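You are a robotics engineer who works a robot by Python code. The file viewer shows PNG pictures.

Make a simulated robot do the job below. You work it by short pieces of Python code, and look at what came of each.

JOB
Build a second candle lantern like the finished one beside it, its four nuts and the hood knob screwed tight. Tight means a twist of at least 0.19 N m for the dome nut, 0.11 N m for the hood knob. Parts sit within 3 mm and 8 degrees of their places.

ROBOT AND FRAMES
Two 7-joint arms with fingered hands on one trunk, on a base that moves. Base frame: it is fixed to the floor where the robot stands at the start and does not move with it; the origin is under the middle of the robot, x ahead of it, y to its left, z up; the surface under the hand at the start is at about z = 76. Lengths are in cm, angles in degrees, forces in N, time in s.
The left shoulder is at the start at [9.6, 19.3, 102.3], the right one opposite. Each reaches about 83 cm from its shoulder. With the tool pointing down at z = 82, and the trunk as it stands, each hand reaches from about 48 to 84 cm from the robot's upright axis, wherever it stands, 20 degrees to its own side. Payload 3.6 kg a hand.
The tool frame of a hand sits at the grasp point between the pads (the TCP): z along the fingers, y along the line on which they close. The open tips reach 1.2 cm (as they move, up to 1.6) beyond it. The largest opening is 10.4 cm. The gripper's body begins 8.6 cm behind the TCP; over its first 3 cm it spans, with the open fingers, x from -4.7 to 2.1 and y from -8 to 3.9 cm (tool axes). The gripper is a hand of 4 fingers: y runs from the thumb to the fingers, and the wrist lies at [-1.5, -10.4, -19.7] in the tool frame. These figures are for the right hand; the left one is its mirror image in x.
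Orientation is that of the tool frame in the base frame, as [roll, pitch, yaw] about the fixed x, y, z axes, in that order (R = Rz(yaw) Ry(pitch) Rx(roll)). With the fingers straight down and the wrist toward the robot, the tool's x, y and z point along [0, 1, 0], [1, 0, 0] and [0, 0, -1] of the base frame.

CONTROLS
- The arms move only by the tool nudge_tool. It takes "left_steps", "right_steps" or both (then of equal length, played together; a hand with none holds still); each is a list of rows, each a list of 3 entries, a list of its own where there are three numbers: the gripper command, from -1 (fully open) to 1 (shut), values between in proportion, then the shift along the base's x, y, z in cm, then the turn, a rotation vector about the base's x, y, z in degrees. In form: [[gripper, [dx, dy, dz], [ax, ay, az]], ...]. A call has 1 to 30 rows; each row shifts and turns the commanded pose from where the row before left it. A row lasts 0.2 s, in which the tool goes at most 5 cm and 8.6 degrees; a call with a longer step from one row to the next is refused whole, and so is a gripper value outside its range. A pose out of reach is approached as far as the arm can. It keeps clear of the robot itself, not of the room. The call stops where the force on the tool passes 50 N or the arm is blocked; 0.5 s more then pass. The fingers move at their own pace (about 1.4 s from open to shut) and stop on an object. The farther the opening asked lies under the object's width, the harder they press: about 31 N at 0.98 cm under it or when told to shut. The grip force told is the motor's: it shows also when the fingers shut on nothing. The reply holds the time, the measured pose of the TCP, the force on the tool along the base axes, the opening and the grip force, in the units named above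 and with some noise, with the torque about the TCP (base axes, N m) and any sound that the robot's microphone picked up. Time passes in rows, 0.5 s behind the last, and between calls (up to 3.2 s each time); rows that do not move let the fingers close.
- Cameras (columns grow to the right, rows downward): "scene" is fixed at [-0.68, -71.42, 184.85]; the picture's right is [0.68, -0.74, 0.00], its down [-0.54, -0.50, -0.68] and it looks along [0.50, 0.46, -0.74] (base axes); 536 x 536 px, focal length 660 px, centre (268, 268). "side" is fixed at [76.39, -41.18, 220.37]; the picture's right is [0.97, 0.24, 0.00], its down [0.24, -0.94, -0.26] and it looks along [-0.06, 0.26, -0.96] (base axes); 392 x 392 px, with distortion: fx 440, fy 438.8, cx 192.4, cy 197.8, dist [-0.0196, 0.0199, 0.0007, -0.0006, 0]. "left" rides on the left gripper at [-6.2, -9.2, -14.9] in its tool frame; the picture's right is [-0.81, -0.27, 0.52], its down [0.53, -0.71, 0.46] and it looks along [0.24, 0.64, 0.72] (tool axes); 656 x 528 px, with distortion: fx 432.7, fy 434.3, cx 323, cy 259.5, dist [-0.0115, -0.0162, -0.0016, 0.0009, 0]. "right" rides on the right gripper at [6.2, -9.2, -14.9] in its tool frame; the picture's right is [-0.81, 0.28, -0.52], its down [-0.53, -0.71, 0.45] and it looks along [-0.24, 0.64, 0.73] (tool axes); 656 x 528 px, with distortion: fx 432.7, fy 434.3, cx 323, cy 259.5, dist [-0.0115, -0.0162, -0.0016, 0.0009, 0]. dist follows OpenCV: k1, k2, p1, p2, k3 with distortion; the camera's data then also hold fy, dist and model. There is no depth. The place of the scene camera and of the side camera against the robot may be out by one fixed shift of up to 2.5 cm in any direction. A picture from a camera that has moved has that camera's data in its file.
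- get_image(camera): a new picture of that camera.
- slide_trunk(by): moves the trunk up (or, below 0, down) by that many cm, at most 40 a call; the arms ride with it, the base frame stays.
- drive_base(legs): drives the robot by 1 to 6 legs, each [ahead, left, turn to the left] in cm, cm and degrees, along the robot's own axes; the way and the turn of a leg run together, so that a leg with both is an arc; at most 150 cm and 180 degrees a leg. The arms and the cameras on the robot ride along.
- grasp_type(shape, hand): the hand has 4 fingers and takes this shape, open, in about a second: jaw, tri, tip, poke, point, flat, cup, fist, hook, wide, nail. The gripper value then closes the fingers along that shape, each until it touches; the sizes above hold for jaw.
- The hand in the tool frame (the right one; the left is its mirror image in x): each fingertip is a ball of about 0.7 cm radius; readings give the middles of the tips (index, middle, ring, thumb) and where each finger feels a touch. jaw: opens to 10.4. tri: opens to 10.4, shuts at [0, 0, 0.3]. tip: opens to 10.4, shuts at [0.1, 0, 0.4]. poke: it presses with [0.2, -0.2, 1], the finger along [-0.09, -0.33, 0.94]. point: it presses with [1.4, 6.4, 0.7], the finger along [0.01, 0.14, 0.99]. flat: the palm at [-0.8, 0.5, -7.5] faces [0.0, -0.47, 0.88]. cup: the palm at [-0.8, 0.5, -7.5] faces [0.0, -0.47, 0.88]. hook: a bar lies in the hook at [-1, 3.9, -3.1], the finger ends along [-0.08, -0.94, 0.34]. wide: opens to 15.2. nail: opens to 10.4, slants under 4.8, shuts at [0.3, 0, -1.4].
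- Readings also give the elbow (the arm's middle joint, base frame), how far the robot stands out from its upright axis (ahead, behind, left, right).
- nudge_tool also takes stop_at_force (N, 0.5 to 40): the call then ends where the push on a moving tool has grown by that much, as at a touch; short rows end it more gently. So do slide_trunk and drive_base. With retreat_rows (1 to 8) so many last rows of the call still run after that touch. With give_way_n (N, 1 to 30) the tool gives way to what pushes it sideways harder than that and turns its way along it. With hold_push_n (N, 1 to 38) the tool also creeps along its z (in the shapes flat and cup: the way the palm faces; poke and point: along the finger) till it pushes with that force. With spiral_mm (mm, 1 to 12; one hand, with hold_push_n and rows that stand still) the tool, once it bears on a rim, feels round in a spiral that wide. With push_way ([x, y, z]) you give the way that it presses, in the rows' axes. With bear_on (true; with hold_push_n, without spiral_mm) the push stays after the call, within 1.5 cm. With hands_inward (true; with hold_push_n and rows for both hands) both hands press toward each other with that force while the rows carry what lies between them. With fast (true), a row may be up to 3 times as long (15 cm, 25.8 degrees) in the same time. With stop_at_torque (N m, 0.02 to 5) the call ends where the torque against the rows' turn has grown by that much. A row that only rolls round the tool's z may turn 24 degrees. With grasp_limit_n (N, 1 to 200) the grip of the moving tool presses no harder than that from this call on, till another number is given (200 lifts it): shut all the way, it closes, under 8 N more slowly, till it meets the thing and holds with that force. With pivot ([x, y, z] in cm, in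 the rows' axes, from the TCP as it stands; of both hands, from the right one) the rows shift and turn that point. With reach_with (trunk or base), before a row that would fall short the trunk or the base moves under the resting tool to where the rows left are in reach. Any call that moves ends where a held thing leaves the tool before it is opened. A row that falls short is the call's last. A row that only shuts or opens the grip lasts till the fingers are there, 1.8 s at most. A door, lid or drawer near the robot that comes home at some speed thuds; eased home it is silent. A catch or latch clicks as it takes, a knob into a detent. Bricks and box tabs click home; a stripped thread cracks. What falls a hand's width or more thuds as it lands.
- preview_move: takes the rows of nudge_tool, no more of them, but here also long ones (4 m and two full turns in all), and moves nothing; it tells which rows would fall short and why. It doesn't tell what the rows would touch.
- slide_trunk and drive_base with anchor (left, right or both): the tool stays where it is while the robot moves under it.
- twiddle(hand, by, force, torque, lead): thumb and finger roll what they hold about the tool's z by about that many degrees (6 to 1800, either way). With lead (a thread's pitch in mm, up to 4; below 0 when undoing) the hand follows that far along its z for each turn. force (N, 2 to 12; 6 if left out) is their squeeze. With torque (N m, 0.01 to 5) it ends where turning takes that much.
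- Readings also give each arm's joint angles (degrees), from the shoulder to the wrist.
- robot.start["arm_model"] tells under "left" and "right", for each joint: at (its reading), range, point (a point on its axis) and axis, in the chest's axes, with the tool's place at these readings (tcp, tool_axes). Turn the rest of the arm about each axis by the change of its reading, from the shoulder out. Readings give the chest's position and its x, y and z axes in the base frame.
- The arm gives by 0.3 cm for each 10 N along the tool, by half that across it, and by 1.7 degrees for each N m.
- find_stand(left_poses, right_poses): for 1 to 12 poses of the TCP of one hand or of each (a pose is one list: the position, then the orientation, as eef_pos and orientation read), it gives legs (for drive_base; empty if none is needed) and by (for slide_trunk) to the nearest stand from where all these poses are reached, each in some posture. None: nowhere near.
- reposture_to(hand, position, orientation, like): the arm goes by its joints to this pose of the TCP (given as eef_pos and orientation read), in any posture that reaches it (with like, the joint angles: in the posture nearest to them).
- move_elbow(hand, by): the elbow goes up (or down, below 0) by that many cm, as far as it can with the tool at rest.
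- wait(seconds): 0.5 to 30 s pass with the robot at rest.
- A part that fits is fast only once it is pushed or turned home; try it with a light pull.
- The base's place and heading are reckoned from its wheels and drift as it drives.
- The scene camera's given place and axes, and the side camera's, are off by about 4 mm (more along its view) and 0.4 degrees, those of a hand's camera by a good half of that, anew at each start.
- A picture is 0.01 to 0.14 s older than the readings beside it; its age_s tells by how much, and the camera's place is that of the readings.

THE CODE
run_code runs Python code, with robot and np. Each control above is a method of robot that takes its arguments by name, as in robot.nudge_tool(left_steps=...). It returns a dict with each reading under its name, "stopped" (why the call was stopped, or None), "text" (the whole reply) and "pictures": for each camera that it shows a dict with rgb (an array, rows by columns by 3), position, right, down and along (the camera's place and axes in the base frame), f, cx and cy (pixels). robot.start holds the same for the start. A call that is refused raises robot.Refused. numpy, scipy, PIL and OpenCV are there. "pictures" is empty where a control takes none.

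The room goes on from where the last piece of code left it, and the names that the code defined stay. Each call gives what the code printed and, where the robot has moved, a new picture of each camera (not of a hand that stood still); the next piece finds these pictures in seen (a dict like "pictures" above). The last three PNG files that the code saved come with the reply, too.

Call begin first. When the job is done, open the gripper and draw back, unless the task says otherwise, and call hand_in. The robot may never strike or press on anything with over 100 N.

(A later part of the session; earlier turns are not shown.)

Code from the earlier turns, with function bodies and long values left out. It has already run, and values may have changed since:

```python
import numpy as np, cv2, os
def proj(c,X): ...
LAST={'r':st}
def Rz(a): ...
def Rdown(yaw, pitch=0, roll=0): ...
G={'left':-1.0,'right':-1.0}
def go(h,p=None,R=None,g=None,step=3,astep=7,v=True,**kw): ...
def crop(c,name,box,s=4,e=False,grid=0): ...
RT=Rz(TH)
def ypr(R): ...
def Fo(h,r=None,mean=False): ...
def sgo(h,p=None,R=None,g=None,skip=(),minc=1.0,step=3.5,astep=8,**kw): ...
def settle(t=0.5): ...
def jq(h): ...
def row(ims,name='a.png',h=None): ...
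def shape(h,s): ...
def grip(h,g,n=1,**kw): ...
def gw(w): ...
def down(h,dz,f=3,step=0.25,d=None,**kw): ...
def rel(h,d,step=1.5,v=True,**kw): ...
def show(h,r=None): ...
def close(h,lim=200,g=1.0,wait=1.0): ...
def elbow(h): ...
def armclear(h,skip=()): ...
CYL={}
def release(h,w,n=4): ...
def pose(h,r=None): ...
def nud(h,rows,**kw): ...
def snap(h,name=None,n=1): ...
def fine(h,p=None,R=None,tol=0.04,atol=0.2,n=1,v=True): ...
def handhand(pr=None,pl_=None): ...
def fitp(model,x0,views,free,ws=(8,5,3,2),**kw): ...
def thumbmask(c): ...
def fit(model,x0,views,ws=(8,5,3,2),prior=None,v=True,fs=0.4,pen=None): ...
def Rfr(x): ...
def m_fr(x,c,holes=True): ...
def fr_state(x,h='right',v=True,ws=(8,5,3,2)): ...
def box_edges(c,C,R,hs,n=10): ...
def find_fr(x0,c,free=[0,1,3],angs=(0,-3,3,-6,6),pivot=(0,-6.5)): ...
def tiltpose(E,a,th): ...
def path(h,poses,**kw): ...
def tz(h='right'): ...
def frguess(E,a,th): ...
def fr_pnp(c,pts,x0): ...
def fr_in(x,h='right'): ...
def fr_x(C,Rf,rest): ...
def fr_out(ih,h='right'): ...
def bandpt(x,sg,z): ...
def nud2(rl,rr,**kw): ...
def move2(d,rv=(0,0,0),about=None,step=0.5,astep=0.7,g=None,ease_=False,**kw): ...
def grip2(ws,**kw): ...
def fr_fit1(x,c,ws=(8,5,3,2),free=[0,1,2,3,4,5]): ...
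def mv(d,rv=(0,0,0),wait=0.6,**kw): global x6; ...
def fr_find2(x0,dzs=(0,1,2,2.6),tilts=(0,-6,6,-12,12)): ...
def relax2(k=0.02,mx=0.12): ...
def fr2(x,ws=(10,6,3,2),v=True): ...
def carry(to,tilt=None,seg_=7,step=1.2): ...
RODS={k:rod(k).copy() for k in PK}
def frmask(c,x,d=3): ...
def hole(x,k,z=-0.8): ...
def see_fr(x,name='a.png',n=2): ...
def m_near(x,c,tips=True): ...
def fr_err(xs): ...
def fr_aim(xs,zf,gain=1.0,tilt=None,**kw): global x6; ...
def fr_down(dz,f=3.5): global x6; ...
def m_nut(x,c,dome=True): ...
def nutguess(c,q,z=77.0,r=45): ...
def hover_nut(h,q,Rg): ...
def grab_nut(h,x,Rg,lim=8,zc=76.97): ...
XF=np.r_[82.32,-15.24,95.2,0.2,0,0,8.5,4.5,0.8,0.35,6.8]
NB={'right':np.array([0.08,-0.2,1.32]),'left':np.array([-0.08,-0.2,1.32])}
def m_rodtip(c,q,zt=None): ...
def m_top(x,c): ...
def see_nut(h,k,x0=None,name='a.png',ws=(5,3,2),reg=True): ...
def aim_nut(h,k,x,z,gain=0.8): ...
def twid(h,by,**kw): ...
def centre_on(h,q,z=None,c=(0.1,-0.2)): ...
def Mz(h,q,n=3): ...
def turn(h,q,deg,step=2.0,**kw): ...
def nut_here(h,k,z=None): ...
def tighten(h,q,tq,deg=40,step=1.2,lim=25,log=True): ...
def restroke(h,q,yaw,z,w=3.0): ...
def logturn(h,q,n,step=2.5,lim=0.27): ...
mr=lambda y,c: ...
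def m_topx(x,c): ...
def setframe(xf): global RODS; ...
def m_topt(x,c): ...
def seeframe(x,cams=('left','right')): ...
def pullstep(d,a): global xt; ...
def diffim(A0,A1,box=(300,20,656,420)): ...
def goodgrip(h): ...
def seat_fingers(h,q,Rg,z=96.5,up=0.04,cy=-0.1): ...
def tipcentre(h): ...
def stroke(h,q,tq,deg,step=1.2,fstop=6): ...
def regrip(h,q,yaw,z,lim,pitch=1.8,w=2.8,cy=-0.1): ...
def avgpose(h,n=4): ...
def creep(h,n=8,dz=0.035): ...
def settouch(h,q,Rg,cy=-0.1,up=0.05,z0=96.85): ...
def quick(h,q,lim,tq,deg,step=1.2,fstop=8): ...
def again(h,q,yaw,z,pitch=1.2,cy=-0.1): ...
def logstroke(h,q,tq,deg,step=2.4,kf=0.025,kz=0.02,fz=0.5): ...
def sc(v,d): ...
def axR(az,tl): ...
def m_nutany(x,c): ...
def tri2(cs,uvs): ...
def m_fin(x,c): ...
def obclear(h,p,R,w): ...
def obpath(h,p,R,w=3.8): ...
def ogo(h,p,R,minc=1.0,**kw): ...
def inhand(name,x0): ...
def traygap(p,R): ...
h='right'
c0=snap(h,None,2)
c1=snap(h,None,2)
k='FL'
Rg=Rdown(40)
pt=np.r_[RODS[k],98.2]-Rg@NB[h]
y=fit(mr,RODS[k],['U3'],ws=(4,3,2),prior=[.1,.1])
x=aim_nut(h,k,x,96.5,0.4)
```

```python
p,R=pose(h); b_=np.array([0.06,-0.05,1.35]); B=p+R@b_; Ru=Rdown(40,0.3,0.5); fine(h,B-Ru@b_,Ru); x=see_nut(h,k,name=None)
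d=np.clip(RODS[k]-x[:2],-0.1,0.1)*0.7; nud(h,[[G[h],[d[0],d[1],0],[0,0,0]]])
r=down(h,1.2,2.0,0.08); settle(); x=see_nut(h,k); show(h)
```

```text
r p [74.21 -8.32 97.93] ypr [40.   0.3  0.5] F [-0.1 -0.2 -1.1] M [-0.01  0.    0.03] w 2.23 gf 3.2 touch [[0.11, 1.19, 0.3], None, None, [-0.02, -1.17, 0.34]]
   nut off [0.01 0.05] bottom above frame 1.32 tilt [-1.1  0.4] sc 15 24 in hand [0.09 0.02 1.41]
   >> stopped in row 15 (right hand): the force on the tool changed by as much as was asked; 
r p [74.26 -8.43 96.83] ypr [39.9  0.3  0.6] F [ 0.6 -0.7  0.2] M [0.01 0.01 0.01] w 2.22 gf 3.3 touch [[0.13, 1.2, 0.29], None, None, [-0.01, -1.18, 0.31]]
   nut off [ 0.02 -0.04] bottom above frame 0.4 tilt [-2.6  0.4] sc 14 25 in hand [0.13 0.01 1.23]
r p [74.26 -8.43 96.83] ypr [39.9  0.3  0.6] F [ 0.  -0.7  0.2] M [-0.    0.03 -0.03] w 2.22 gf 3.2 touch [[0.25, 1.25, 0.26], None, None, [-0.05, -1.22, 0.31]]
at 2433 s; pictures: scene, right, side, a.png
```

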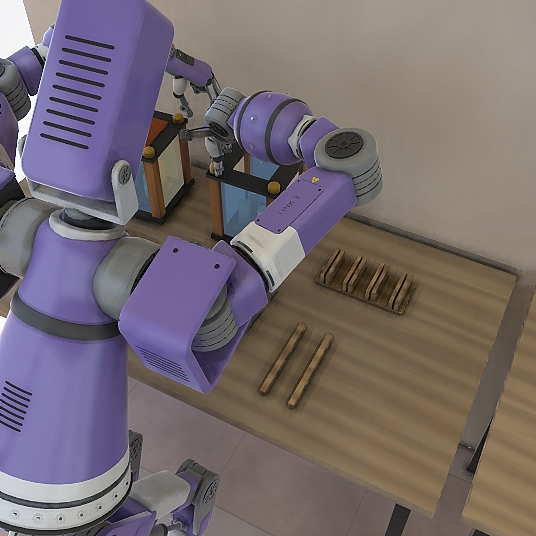

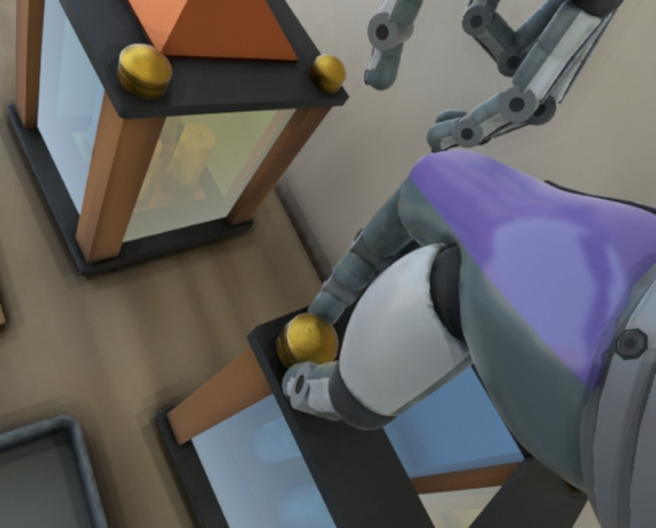

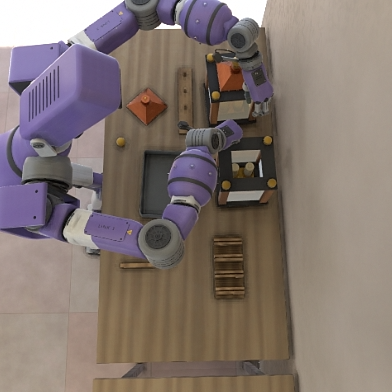

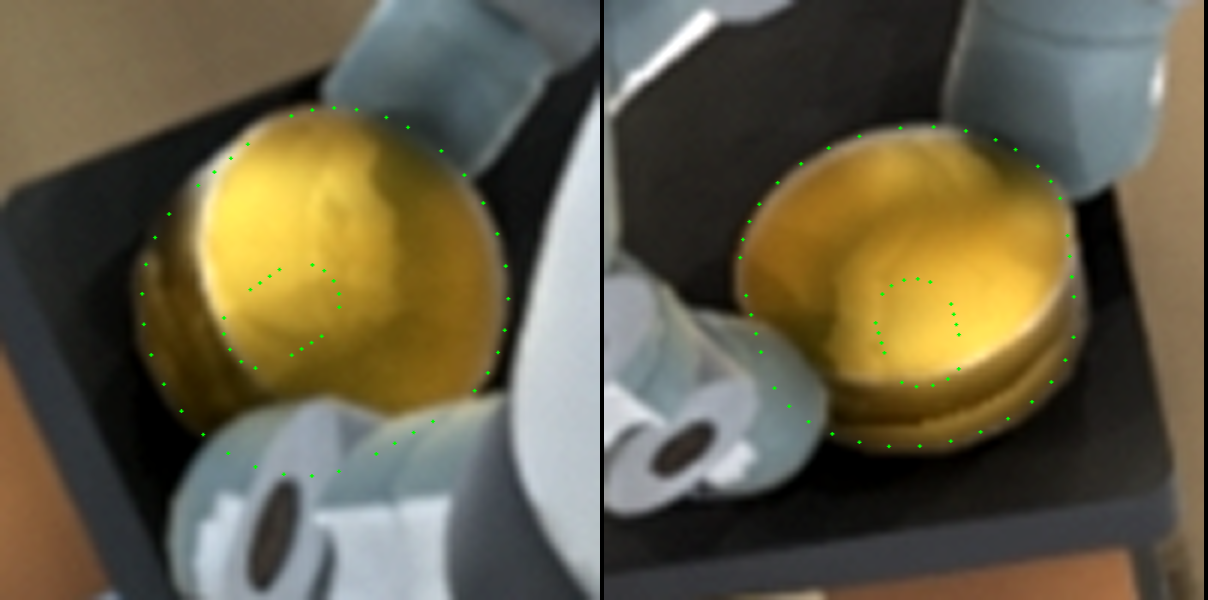

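```python
r=twid(h,180,force=6,torque=0.05,lead=1.0); settle(); x=see_nut(h,k,np.r_[RODS[k],95.55,0,0])
if abs(x[2]-95.55)<0.2 and 'torque' not in r['text'].lower():
    r=twid(h,360,force=6,torque=0.05,lead=1.0); settle(); x=see_nut(h,k,np.r_[RODS[k],95.45,0,0])
```

```text
>> fingers rolled: 178.0 | strokes: 5
r p [74.15 -8.3  96.86] ypr [39.9  0.3  0.6] F [-0.7 -0.  -0.4] M [0.   0.   0.02] w 3.0 gf 0.1 
   nut off [-0.05 -0.03] bottom above frame 0.4 tilt [2.4 3.8] sc 16 26 in hand [ 0.02 -0.04  1.26]
   >> fingers rolled: 358.0 | strokes: 10
r p [74.11 -8.26 96.74] ypr [39.9  0.3  0.6] F [-0.2 -0.2  0.2] M [-0.03  0.03  0.04] w 2.76 gf 0.0 
   nut off [-0.05 -0.01] bottom above frame 0.28 tilt [1.  1.1] sc 18 28 in hand [-0.02 -0.02  1.26]
at 2468 s; pictures: scene, right, side, a.png
```

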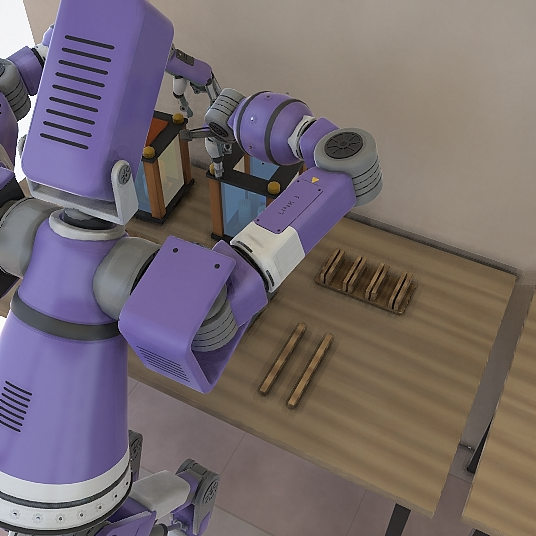

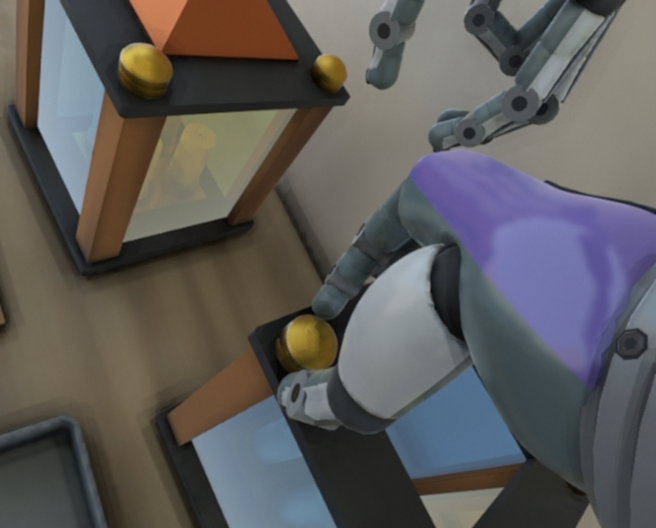

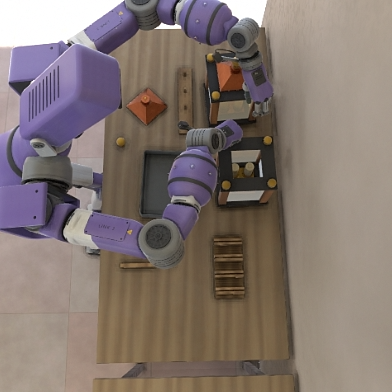

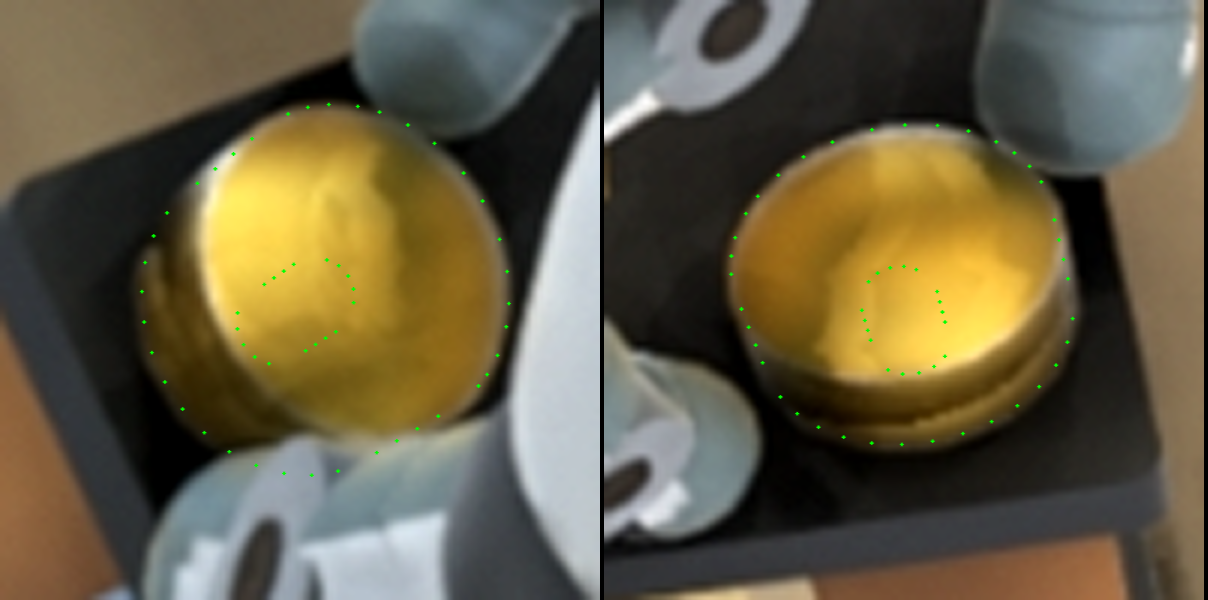

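```python
r=twid(h,360,force=6,torque=0.05,lead=1.0); settle(); x=see_nut(h,k,np.r_[RODS[k],95.35,0,0],name=None)
if 'torque' not in r['text'].lower():
    r=twid(h,420,force=6,torque=0.05); settle(); x=see_nut(h,k,np.r_[RODS[k],95.25,0,0])
```

```text
>> fingers rolled: 358.0 | strokes: 10
r p [74.24 -8.31 96.66] ypr [39.9  0.3  0.6] F [ 0.1 -1.   0.1] M [-0.01 -0.02 -0.02] w 2.5 gf 0.0 
   nut off [-0.08 -0.01] bottom above frame 0.2 tilt [4.2 5. ] sc 14 29 in hand [ 0.12 -0.11  1.26]
   >> fingers rolled: 313.0 | strokes: 8 | stopped: the twist at the wrist rose to the torque asked for
r p [74.26 -8.33 96.67] ypr [39.9  0.3  0.6] F [-0.3 -0.4  0. ] M [ 0.01 -0.   -0.02] w 2.58 gf 0.0 
   nut off [-0.04  0.04] bottom above frame 0.1 tilt [0.9 0.8] sc 19 25 in hand [ 0.15 -0.05  1.37]
at 2510 s; pictures: scene, side, a.png
```

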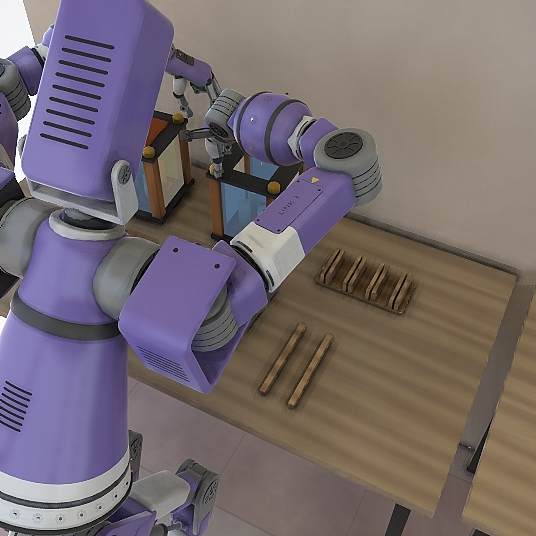

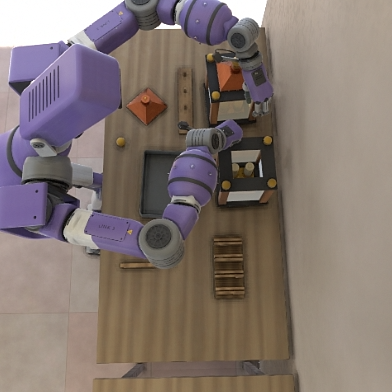

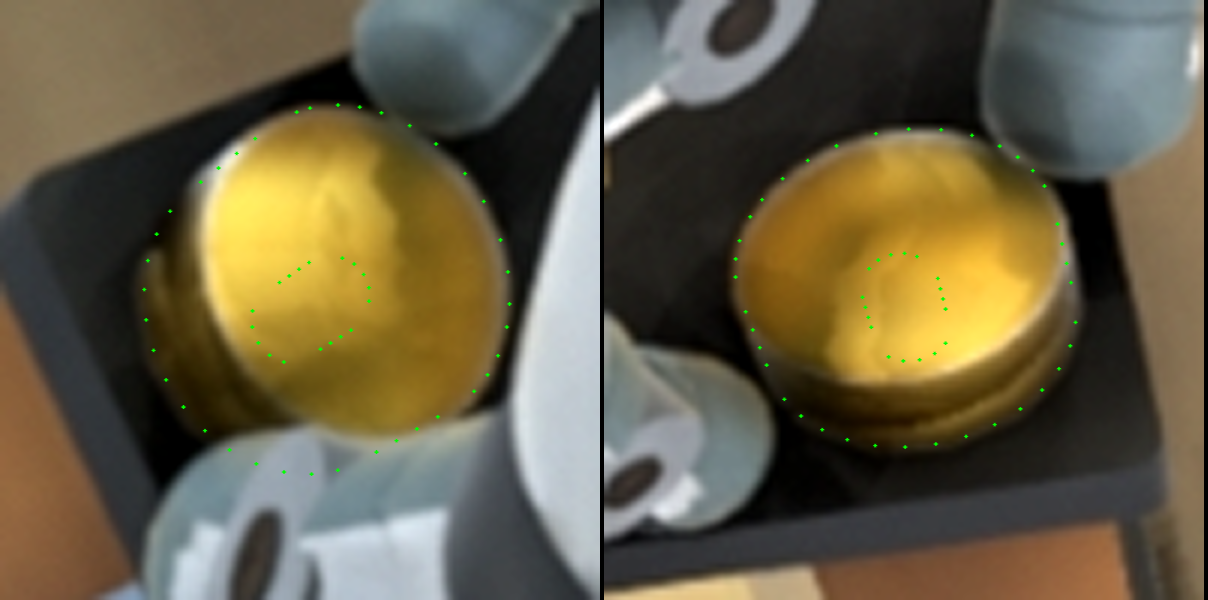

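```python
sgo('left',[80,3,106],Rdown(-60,4)); CYL['rFL']=(RODS['FL'][0],RODS['FL'][1],1.2,97.05)
p,R=pose(h); qn=np.array([74.15,-8.27]); release(h,3.0,2)
def logstroke(h,q,tq,deg,step=2.4,kf=0.025,kz=0.02,fz=0.5,wmin=1.15):
    n=int(deg/step); F=Fo(h); best=0; sh=LAST['r'][h+'_shape']; J=(0,3) if sh in('tip','nail') else (0,1,3)
    for i in range(n):
        p,R=pose(h); C=np.r_[q,p[2]]; e=np.r_[np.clip(F[:2]*kf,-0.1,0.1),np.clip((F[2]-fz)*kz,-0.08,0.0)]
        r=path(h,[(C+Rz(-step*t)@(p-C)+e*t,Rz(-step*t)@R) for t in(.5,1)]); M=RT.T@np.array(r[h+'_moment']); F=Fo(h,r); d=(pose(h)[0]-np.r_[q,0])/100; m=M[2]+d[0]*F[1]-d[1]*F[0]
        T=r.get(h+'_touch') or [None]*4
        print(ypr(pose(h)[1])[0].round(1),'m',round(m,2),'F',F.round(1),'z',pose(h)[0][2].round(2),r[h+'_gripper_width'],r[h+'_finger_force'],[r[h+'_fingertips'][j] for j in J],[T[j] and T[j][2] for j in J])
        if np.linalg.norm(F)>7.5 or r[h+'_gripper_width']<wmin or r['stopped']: print('abort'); break
        if m>max(0.19,tq-0.04) or m>tq:
            mm=Mz(h,q,2); F=Fo(h,None,True); print('   held',round(mm,3),LAST['r'][h+'_touch']); best=max(best,mm)
            if mm>tq: break
        if best>0.2 and m<best-0.08: break
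    release(h,2.9,3); return best
again(h,qn,60,96.58,0.6,cy=0.0); grip(h,1.0,grasp_limit_n=16); settle(); show(h); m=logstroke(h,qn,0.245,54,step=3.0,wmin=1.4)
```

```text
l p [ 79.98   3.01 106.01] ypr [-60.    4.    0.1] F [ 0.9  0.2 -0.5] M [0.01 0.01 0.  ] w 2.91 gf 0.0 
r p [74.26 -8.33 96.67] ypr [39.9  0.3  0.6] F [ 0.2 -0.2  0.2] M [ 0.03 -0.02  0.  ] w 3.16 gf 0.1 
r p [74.15 -8.27 96.59] ypr [60.   0.6  0. ] F [-0.5 -0.2  1.6] M [-0.08  0.   -0.01] w 3.19 gf 0.0 
r p [74.17 -8.23 96.6 ] ypr [60.1  0.7  0. ] F [ 0.9 -0.5  1.9] M [ 0.03 -0.01 -0.02] w 0.89 gf 15.7 touch [[0.52, 0.99, 0.42], None, None, [-0.26, -1.25, 0.11]]
57.1 m -0.07 F [ 1.6  0.9 -0.7] z 96.58 0.83 15.9 [[0.64, 0.86, 0.42], [-0.53, -1.26, 0.31]] [0.51, 0.22]
abort
r p [74.21 -8.2  96.58] ypr [57.1  0.7  0. ] F [-0.1  0.1  0.1] M [-0.02 -0.04  0.03] w 2.87 gf 0.0
at 2521 s; pictures: scene, right, left, side
```

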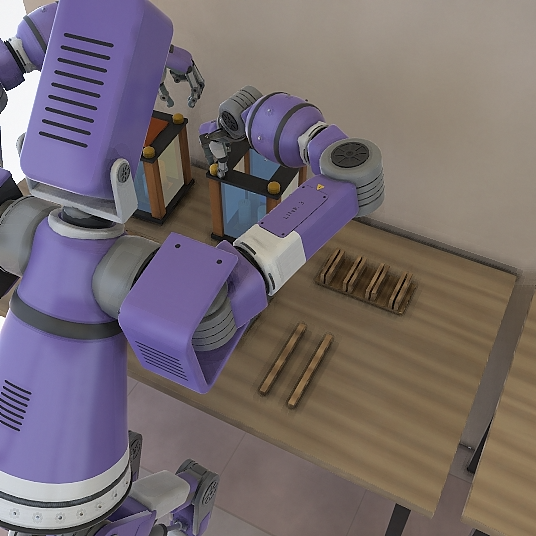

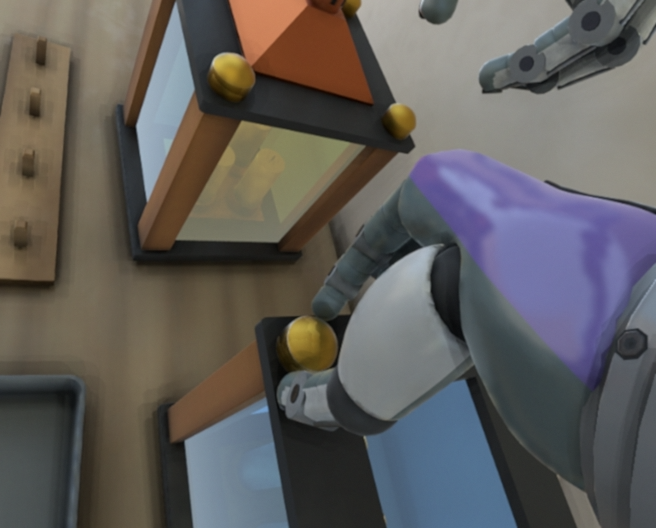

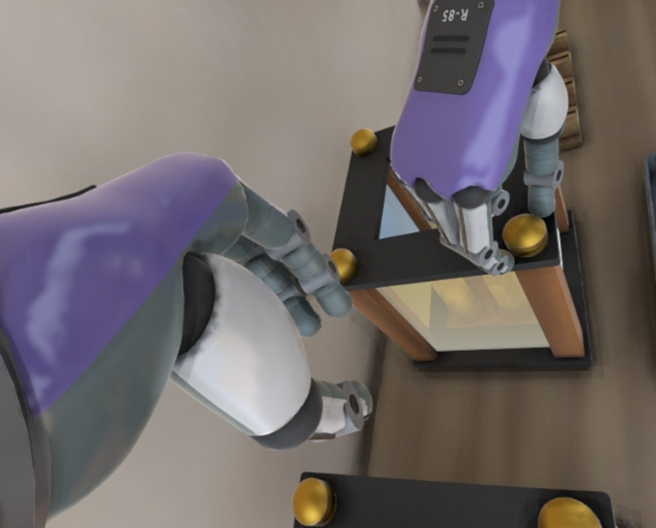

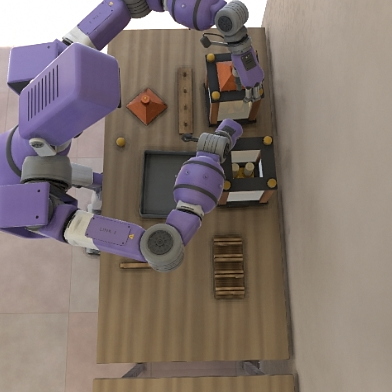

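```python
rel(h,[0,0,3.0],0.8); shape(h,'tri'); grip(h,gw(3.0),3); settle(); Rg=Rdown(75,0.8); fine(h,np.r_[qn,98.6],Rg,v=False); settle()
q2=nut_here(h,'FL'); print(q2); qn=0.5*(qn+q2); print(jq(h),elbow(h),handhand())
fine(h,np.r_[qn,97.2],Rg,v=False); settouch(h,qn,Rg,up=0.12,z0=96.75); show(h)
grip(h,1.0,grasp_limit_n=16); settle(); show(h); m=logstroke(h,qn,0.18,48,step=3.0)
```

```text
r p [74.2  -8.24 99.55] ypr [57.1  0.7  0. ] F [ 0.5  0.7 -0.3] M [-0.01 -0.04  0.01] w 2.87 gf 0.0 
   nut [0.07 0.06] cam shift [-0.02  0.03  0.02]
[74.21 -8.19]
[127.1  23.2 -93.5  87.4 104.9 -52.7 -13.9] [ 57.68 -43.74 118.15] 4.2
   touch [None, None, None, [0.34, -2.63, 1.2]] z 96.52 Fz 2.0
r p [74.16 -8.16 96.64] ypr [75.2  0.7 -0.2] F [-0.4 -0.9  0.7] M [-0.    0.03  0.01] w 2.83 gf 0.1 touch [None, None, None, [0.38, -2.53, 1.2]]
r p [74.18 -8.21 96.61] ypr [75.2  0.7 -0.2] F [-0.1 -1.5 -0.2] M [ 0.13 -0.06  0.04] w 1.42 gf 16.7 touch [[0.73, 0.99, 0.3], [-0.58, 0.91, 0.99], None, [0.02, -1.31, 0.07]]
72.2 m 0.04 F [-1.3 -1.8  0.3] z 96.59 1.39 16.3 [[0.83, 1.1, 0.33], [-1.03, 1.22, 0.23], [-0.07, -1.43, 0.18]] [0.25, 0.95, 0.13]
69.1 m 0.02 F [ 2.4 -1.5 -0.1] z 96.57 1.34 15.8 [[0.96, 1.19, 0.29], [-1.03, 1.22, 0.23], [-0.02, -1.48, 0.24]] [0.31, 0.93, 0.05]
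66.0 m 0.02 F [ 2.3 -2.1  0.2] z 96.58 1.01 15.9 [[1.0, 1.08, 0.44], [-0.88, 1.06, 0.39], [-0.01, -1.37, 0.22]] [0.39, 1.07, 0.06]
abort
r p [74.19 -8.36 96.64] ypr [66.   0.7 -0.1] F [-0.2  0.   0.4] M [ 0.03  0.03 -0.01] w 2.8 gf 0.1
at 2539 s; pictures: scene, right, side
```

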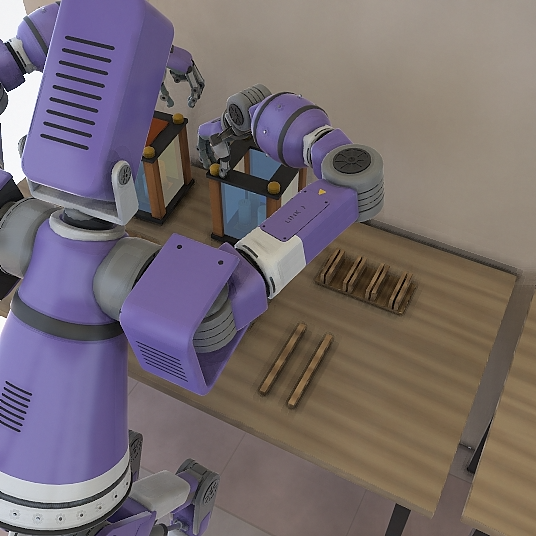

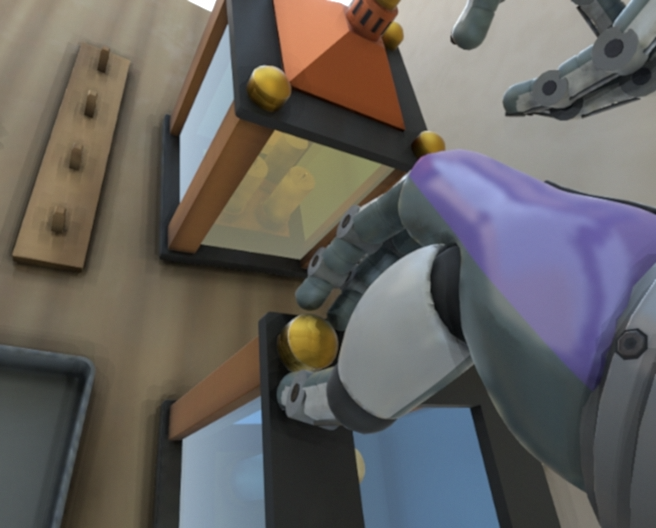

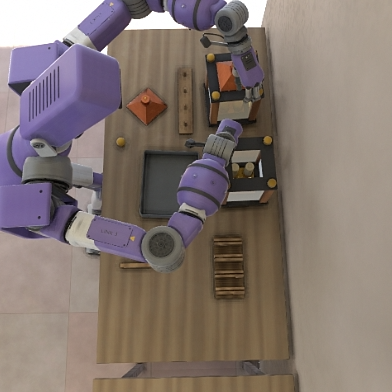

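```python
rel(h,[0,0,4.0],0.8); Rg=Rdown(45); go(h,np.r_[qn,100.5],Rg); shape(h,'nail')
for w in(4.5,3.5,3.0,2.4):
    grip(h,gw(w),3); r=settle(); print(w,r['right_gripper_width'],r['right_fingertips'])
grip(h,gw(3.1),3); settle()
a=snap('right',None,2); b=snap('left',None,2); uv=proj(b,pose(h)[0])[0]; print(uv)
row([crop(a,None,[230,230,400,450],3,True),crop(b,None,[uv[0]-110,max(0,uv[1]-130),min(656,uv[0]+110),uv[1]+90],3,True)],'a.png')
```

```text
r p [ 74.19  -8.34 100.57] ypr [66.   0.7 -0. ] F [-1.8  0.3 -0.9] M [0.04 0.01 0.  ] w 2.8 gf 0.1 
r p [ 74.18  -8.25 100.51] ypr [45.   0.  -0.1] F [-0.2 -0.   0.1] M [ 0.    0.   -0.02] w 2.8 gf 0.0 
4.5 4.4 [[0.12, 2.95, -1.47], [-0.94, -0.39, -4.67], [-2.53, -0.63, -5.46], [0.05, -3.03, -1.46]]
3.5 3.49 [[0.18, 2.5, -1.34], [-0.94, -0.39, -4.67], [-2.53, -0.63, -5.46], [0.28, -2.45, -1.48]]
3.0 2.91 [[0.24, 2.16, -1.46], [-0.94, -0.39, -4.67], [-2.53, -0.63, -5.46], [0.22, -2.33, -1.55]]
2.4 2.52 [[0.22, 2.08, -1.42], [-0.94, -0.39, -4.67], [-2.53, -0.63, -5.46], [0.19, -1.94, -1.66]]
[503.94 190.18]
at 2551 s; pictures: scene, right, side, a.png
```

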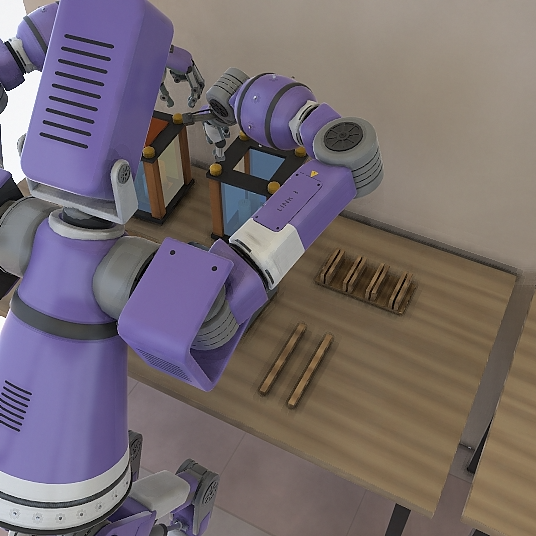

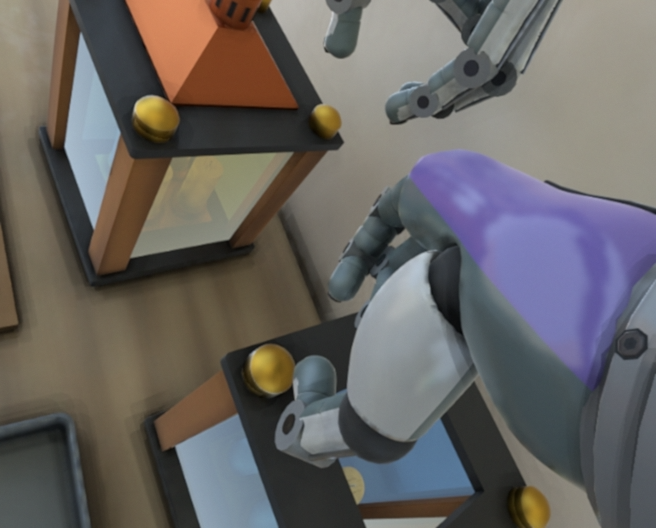

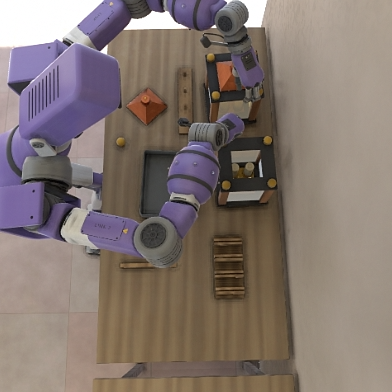

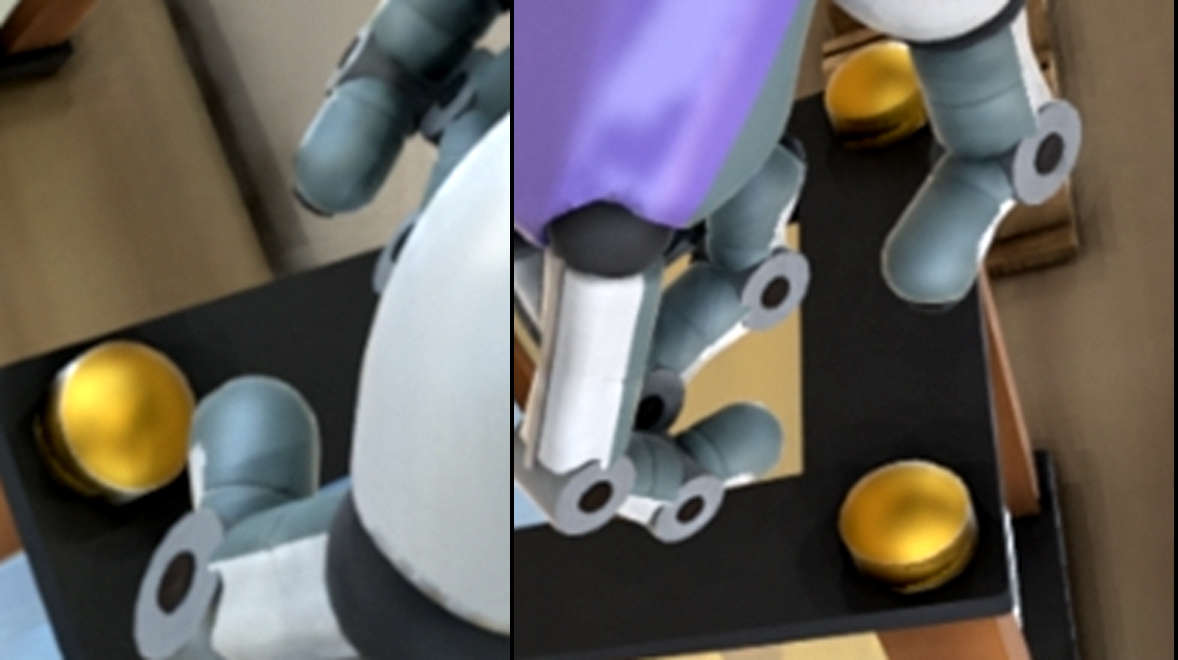

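```python
qn=np.array([74.18,-8.24]); Rg=Rdown(55); NC=np.array([0.22,-0.05,0])
grip(h,gw(3.4),3); fine(h,np.r_[qn,96.5]-Rg@NC,Rg); r=go(h,np.r_[qn,94.3]-Rg@NC,Rg,step=0.1,stop_at_force=2.0); settle(); show(h); print(LAST['r']['right_fingertips'])
nud(h,[[G[h],[0,0,0.08],[0,0,0]]]); close(h,10); print(LAST['r']['right_fingertips'])
a=snap('right',None,2); b=snap('left',None,2); uv=proj(b,np.r_[qn,96])[0]
row([crop(a,None,[250,230,400,430],3,True),crop(b,None,[uv[0]-100,max(0,uv[1]-120),min(656,uv[0]+100),uv[1]+80],3,True)],'a.png')
```

```text
r p [74.4  -8.29 96.51] ypr [55. -0.  0.] F [-0.   0.3  0.1] M [0.   0.04 0.01] w 3.35 gf 0.1 
   >> stopped in row 21 (right hand): the force on the tool changed by as much as was asked; 
r p [74.28 -8.25 94.69] ypr [54.9 -0.  -0. ] F [ 0.1 -0.9  1.4] M [0.04 0.01 0.  ] w 3.42 gf 0.1 
r p [74.28 -8.25 94.69] ypr [54.9 -0.  -0. ] F [-0.   0.1  1.6] M [0.03 0.01 0.02] w 3.42 gf 0.0 
[[0.15, 2.34, -1.43], [-0.94, -0.39, -4.67], [-2.53, -0.63, -5.46], [0.24, -2.57, -1.51]]
r p [74.3  -8.28 94.84] ypr [54.9  0.1  0. ] F [-0.5 -2.   1.7] M [ 0.1  -0.04  0.05] w 1.84 gf 10.0 touch [[0.04, 1.09, -0.8], None, None, [0.31, -1.33, -1.42]]
[[0.24, 1.57, -1.45], [-0.89, -0.32, -5.74], [-2.43, -0.42, -6.6], [0.32, -1.87, -1.46]]
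at 2562 s; pictures: scene, right, side, a.png
```

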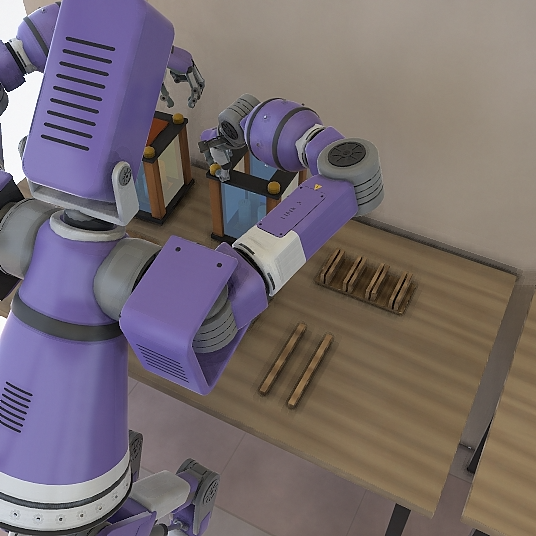

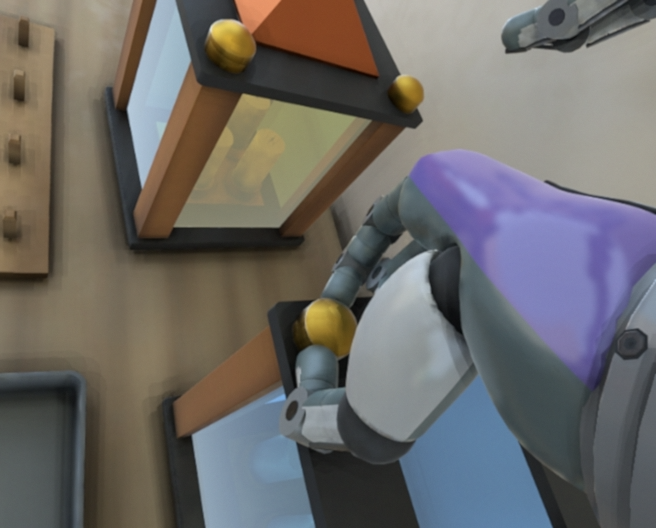

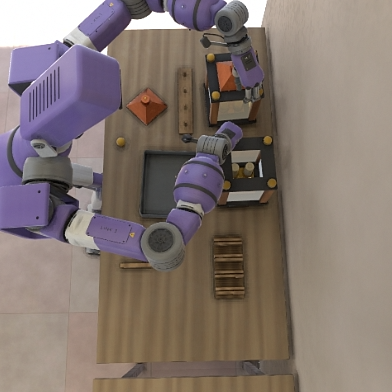

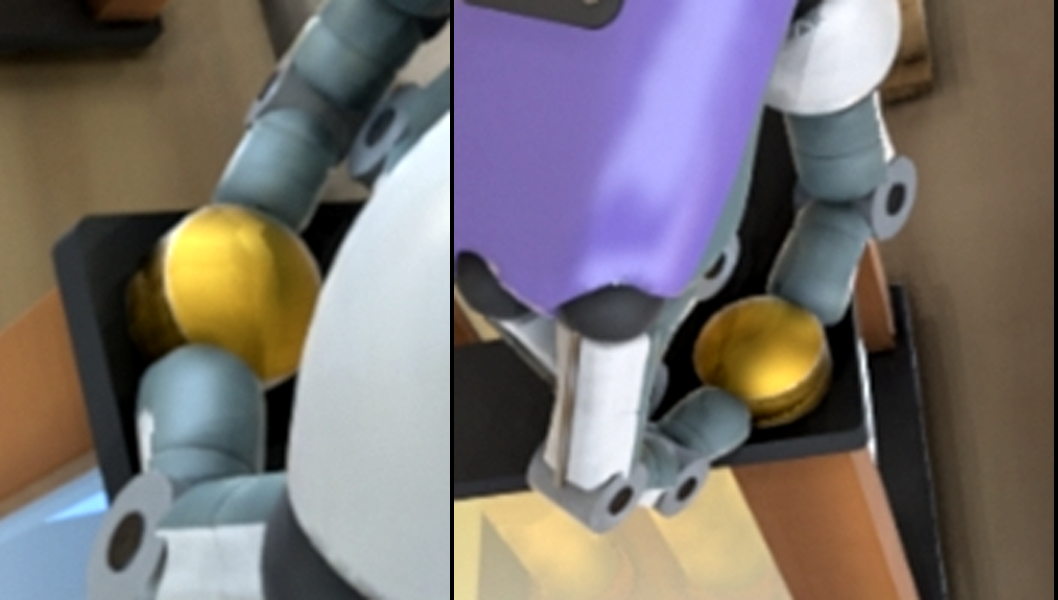

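```python
close(h,14); m=logstroke(h,qn,0.245,48,step=3.0,wmin=1.3,kz=0.01)
```

```text
r p [74.32 -8.32 94.84] ypr [54.9  0.1  0. ] F [ 0.8 -2.3  1.7] M [ 0.06 -0.03 -0.01] w 1.85 gf 14.2 touch [[0.06, 1.13, -0.85], None, None, [0.46, -1.41, -1.33]]
52.0 m 0.09 F [-0.8  0.   0.9] z 94.84 1.83 13.9 [[0.35, 1.67, -1.34], [0.24, -1.76, -1.51]] [-0.78, -1.38]
49.0 m 0.08 F [ 0.1 -0.4  2.7] z 94.84 1.83 14.4 [[0.35, 1.67, -1.34], [0.24, -1.76, -1.51]] [-0.84, -1.17]
46.0 m 0.09 F [0.4 0.2 0.3] z 94.86 1.83 14.0 [[0.35, 1.67, -1.34], [0.04, -1.76, -1.55]] [-0.8, -1.27]
43.1 m 0.1 F [ 0.8 -0.7  0. ] z 94.87 1.82 13.8 [[0.35, 1.67, -1.34], [0.17, -1.84, -1.52]] [-0.8, -1.29]
40.1 m 0.12 F [-0.  -0.5  2.7] z 94.82 1.83 13.6 [[0.35, 1.67, -1.34], [0.29, -1.81, -1.56]] [-0.72, -1.14]
37.1 m 0.11 F [ 0.2 -1.2  0.2] z 94.82 1.83 14.1 [[0.35, 1.67, -1.34], [0.29, -1.81, -1.56]] [-0.68, -1.18]
34.1 m 0.09 F [-0.1 -1.1  0. ] z 94.82 1.83 13.8 [[0.35, 1.67, -1.34], [0.29, -1.81, -1.56]] [-0.77, -1.12]
31.2 m 0.1 F [-1.  -0.3 -0.4] z 94.78 1.83 14.7 [[0.35, 1.67, -1.34], [0.16, -1.75, -1.59]] [-0.87, -1.14]
28.2 m 0.11 F [-0.5 -0.3  1.6] z 94.78 1.79 14.2 [[0.35, 1.67, -1.34], [0.16, -1.75, -1.59]] [-0.76, -1.23]
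25.2 m 0.15 F [-0.3 -1.   1.5] z 94.78 1.81 14.0 [[0.35, 1.67, -1.34], [0.16, -1.75, -1.59]] [-0.8, -1.22]
22.3 m 0.13 F [ 0.1 -0.3  3.2] z 94.78 1.81 13.6 [[0.35, 1.67, -1.34], [0.16, -1.75, -1.59]] [-0.72, -1.12]
19.3 m 0.11 F [ 1.5 -3.2  2.5] z 94.79 1.83 13.5 [[0.32, 1.57, -1.32], [0.33, -1.79, -1.49]] [-0.8, -1.06]
16.2 m 0.03 F [-0.8 -1.3  1.7] z 94.76 1.78 13.7 [[0.32, 1.57, -1.32], [0.33, -1.79, -1.49]] [-0.7, -0.69]
13.2 m 0.03 F [-0.8 -0.4  2.2] z 94.74 1.68 13.9 [[0.32, 1.57, -1.32], [0.21, -1.81, -1.43]] [-0.68, -0.81]
10.2 m 0.02 F [ 0.9 -1.8  1.7] z 94.76 1.67 14.0 [[0.32, 1.57, -1.32], [0.04, -1.69, -1.55]] [-0.65, -0.81]
7.1 m 0.03 F [ 1.9 -1.4  1.8] z 94.77 1.51 13.7 [[0.3, 1.49, -1.33], [0.04, -1.69, -1.55]] [-0.64, -0.82]
r p [74.13 -8.74 94.78] ypr [7.  0.  0.2] F [ 0.2 -0.   0.4] M [ 0.03 -0.02  0.01] w 2.83 gf 0.0
at 2577 s; pictures: scene, right, side
```

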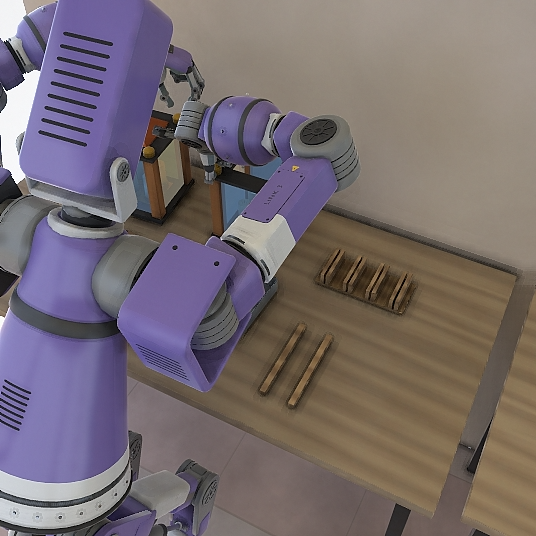

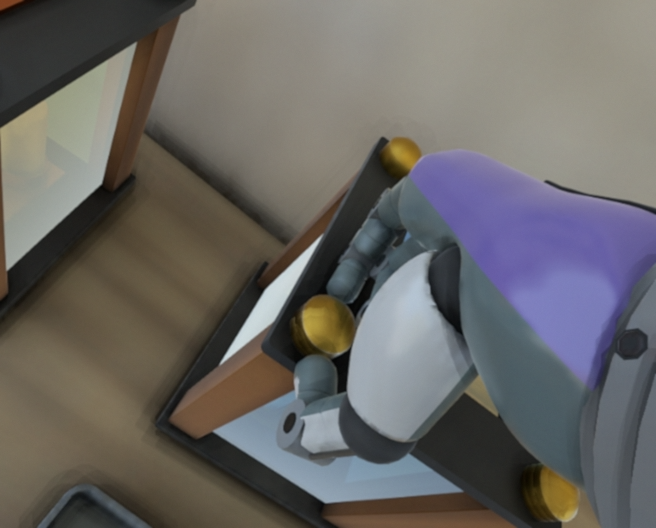

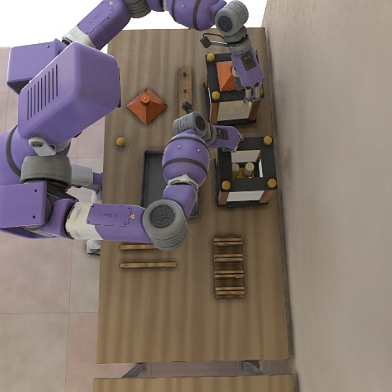

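```python
release(h,3.6,2); rel(h,[0,0,5],0.8,stop_at_force=5); go(h,[68,-22,104],Rdown(15)); shape(h,'tri'); grip(h,gw(3.0),3); sgo(h,[66,-30,104],Rdown(30))
h='left'; k='FL'; Rg=Rdown(-20,0)
sgo(h,[75,-5,104],Rdown(-30)); sgo(h,np.r_[qn,98.6],Rg,skip=('rFL',),step=1.5); print(jq(h),elbow(h),armclear(h)); settle()
a=thumbmask(snap('right','U2',2)); b=thumbmask(snap('left','U3',2)); xf=fitp(m_topx,XF[:4],[a,b],[0,1,3],ws=(5,3,2))
q2=nut_here(h,'FL'); print(q2)
fine(h,np.r_[q2,97.2],Rg,v=False); settouch(h,q2,Rg,up=0.0,z0=96.8); show(h); print(LAST['r']['left_fingertips'])
```

```text
r p [74.13 -8.74 94.78] ypr [7.  0.  0.2] F [ 0.1 -0.   0.4] M [ 0.01 -0.    0.01] w 3.53 gf 0.0 
r p [74.13 -8.72 99.77] ypr [7.  0.  0.2] F [ 0.4 -0.1  0. ] M [ 0.02 -0.01  0.  ] w 3.53 gf 0.0 
r p [ 67.98 -22.04 103.97] ypr [15.   0.1  0. ] F [1.1 0.1 1.1] M [-0.   -0.01  0.  ] w 3.53 gf 0.1 
r p [ 66.06 -30.03 104.01] ypr [30. -0. -0.] F [-0.1  0.2 -0.4] M [ 0.01 -0.01  0.03] w 2.82 gf 0.0 
l p [ 75.02  -5.   104.03] ypr [-30.   0.   0.] F [ 0.5 -0.7 -1.5] M [-0.01 -0.04  0.01] w 2.91 gf 0.1 
l p [74.18 -8.22 98.6 ] ypr [-20.  -0.  -0.] F [ 0.  -0.2  0. ] M [-0.03  0.01  0.  ] w 2.91 gf 0.0 
[ 134.1   40.5 -103.1  112.6   67.6  -60.9   60.3] [ 52.43  22.59 121.52] (16.4, 'finknob')
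fit [ 81.06 -14.92   1.62] inliers ['54/88', '65/66'] med 0.28
   nut [0.04 0.04] cam shift [-0.14  0.    0.04]
[74.12 -8.22]
   touch None z 96.43 Fz 3.5
l p [74.22 -8.3  96.43] ypr [-20.1   0.   -0.1] F [ 0.6 -0.2  2.9] M [-0.01  0.    0.  ] w 2.95 gf 0.1 
[[-0.78, 2.27, 0.4], [0.87, 2.11, 0.41], [2.47, -0.74, -5.52], [0.0, -2.35, 0.33]]
at 2597 s; pictures: scene, right, left, side
```

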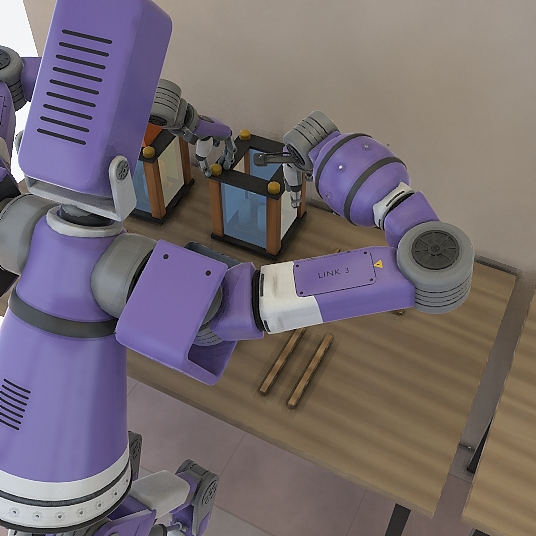

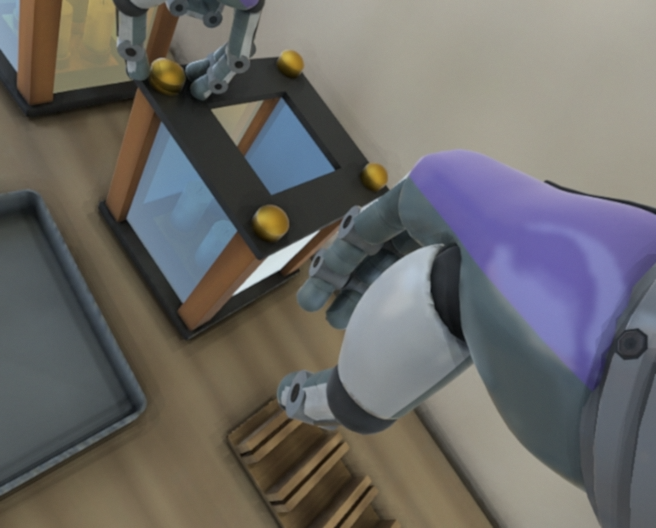

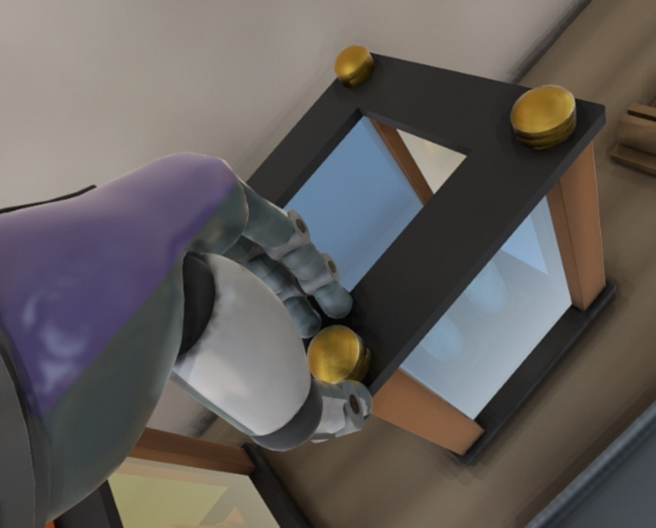

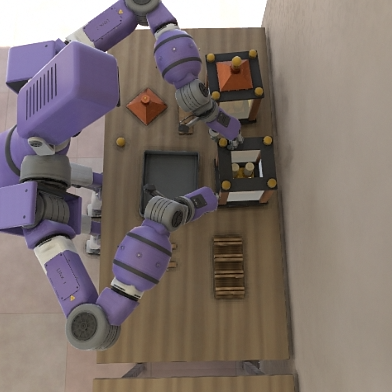

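```python
nud(h,[[G[h],[0,0,0.11],[0,0,0]]]); show(h); qn=np.array([74.13,-8.24])
grip(h,1.0,grasp_limit_n=20); settle(); show(h); m=logstroke(h,qn,0.245,54,step=3.0,wmin=1.1)
```

```text
l p [74.22 -8.3  96.54] ypr [-20.1   0.   -0.1] F [0.3 0.  3.2] M [-0.03 -0.08  0.03] w 2.95 gf 0.1 
l p [74.15 -8.19 96.57] ypr [-20.    0.    0.1] F [-3.8  5.3  6.1] M [ 0.01 -0.05  0.02] w 0.72 gf 19.8 touch [[-0.92, 0.92, 0.36], [0.75, 0.75, 0.72], None, [-0.17, -1.13, 0.19]]
-22.9 m 0.04 F [-3.1  3.  -0.1] z 96.59 0.56 19.9 [[-1.06, 0.98, 0.51], [1.02, 0.88, 0.25], [-0.15, -1.23, 0.24]] [0.36, 0.7, 0.16]
abort
l p [74.05 -8.07 96.58] ypr [-22.9  -0.1   0.2] F [ 0.6 -0.2  1. ] M [ 0.01 -0.05  0.06] w 2.88 gf 0.2
at 2603 s; pictures: scene, side
```

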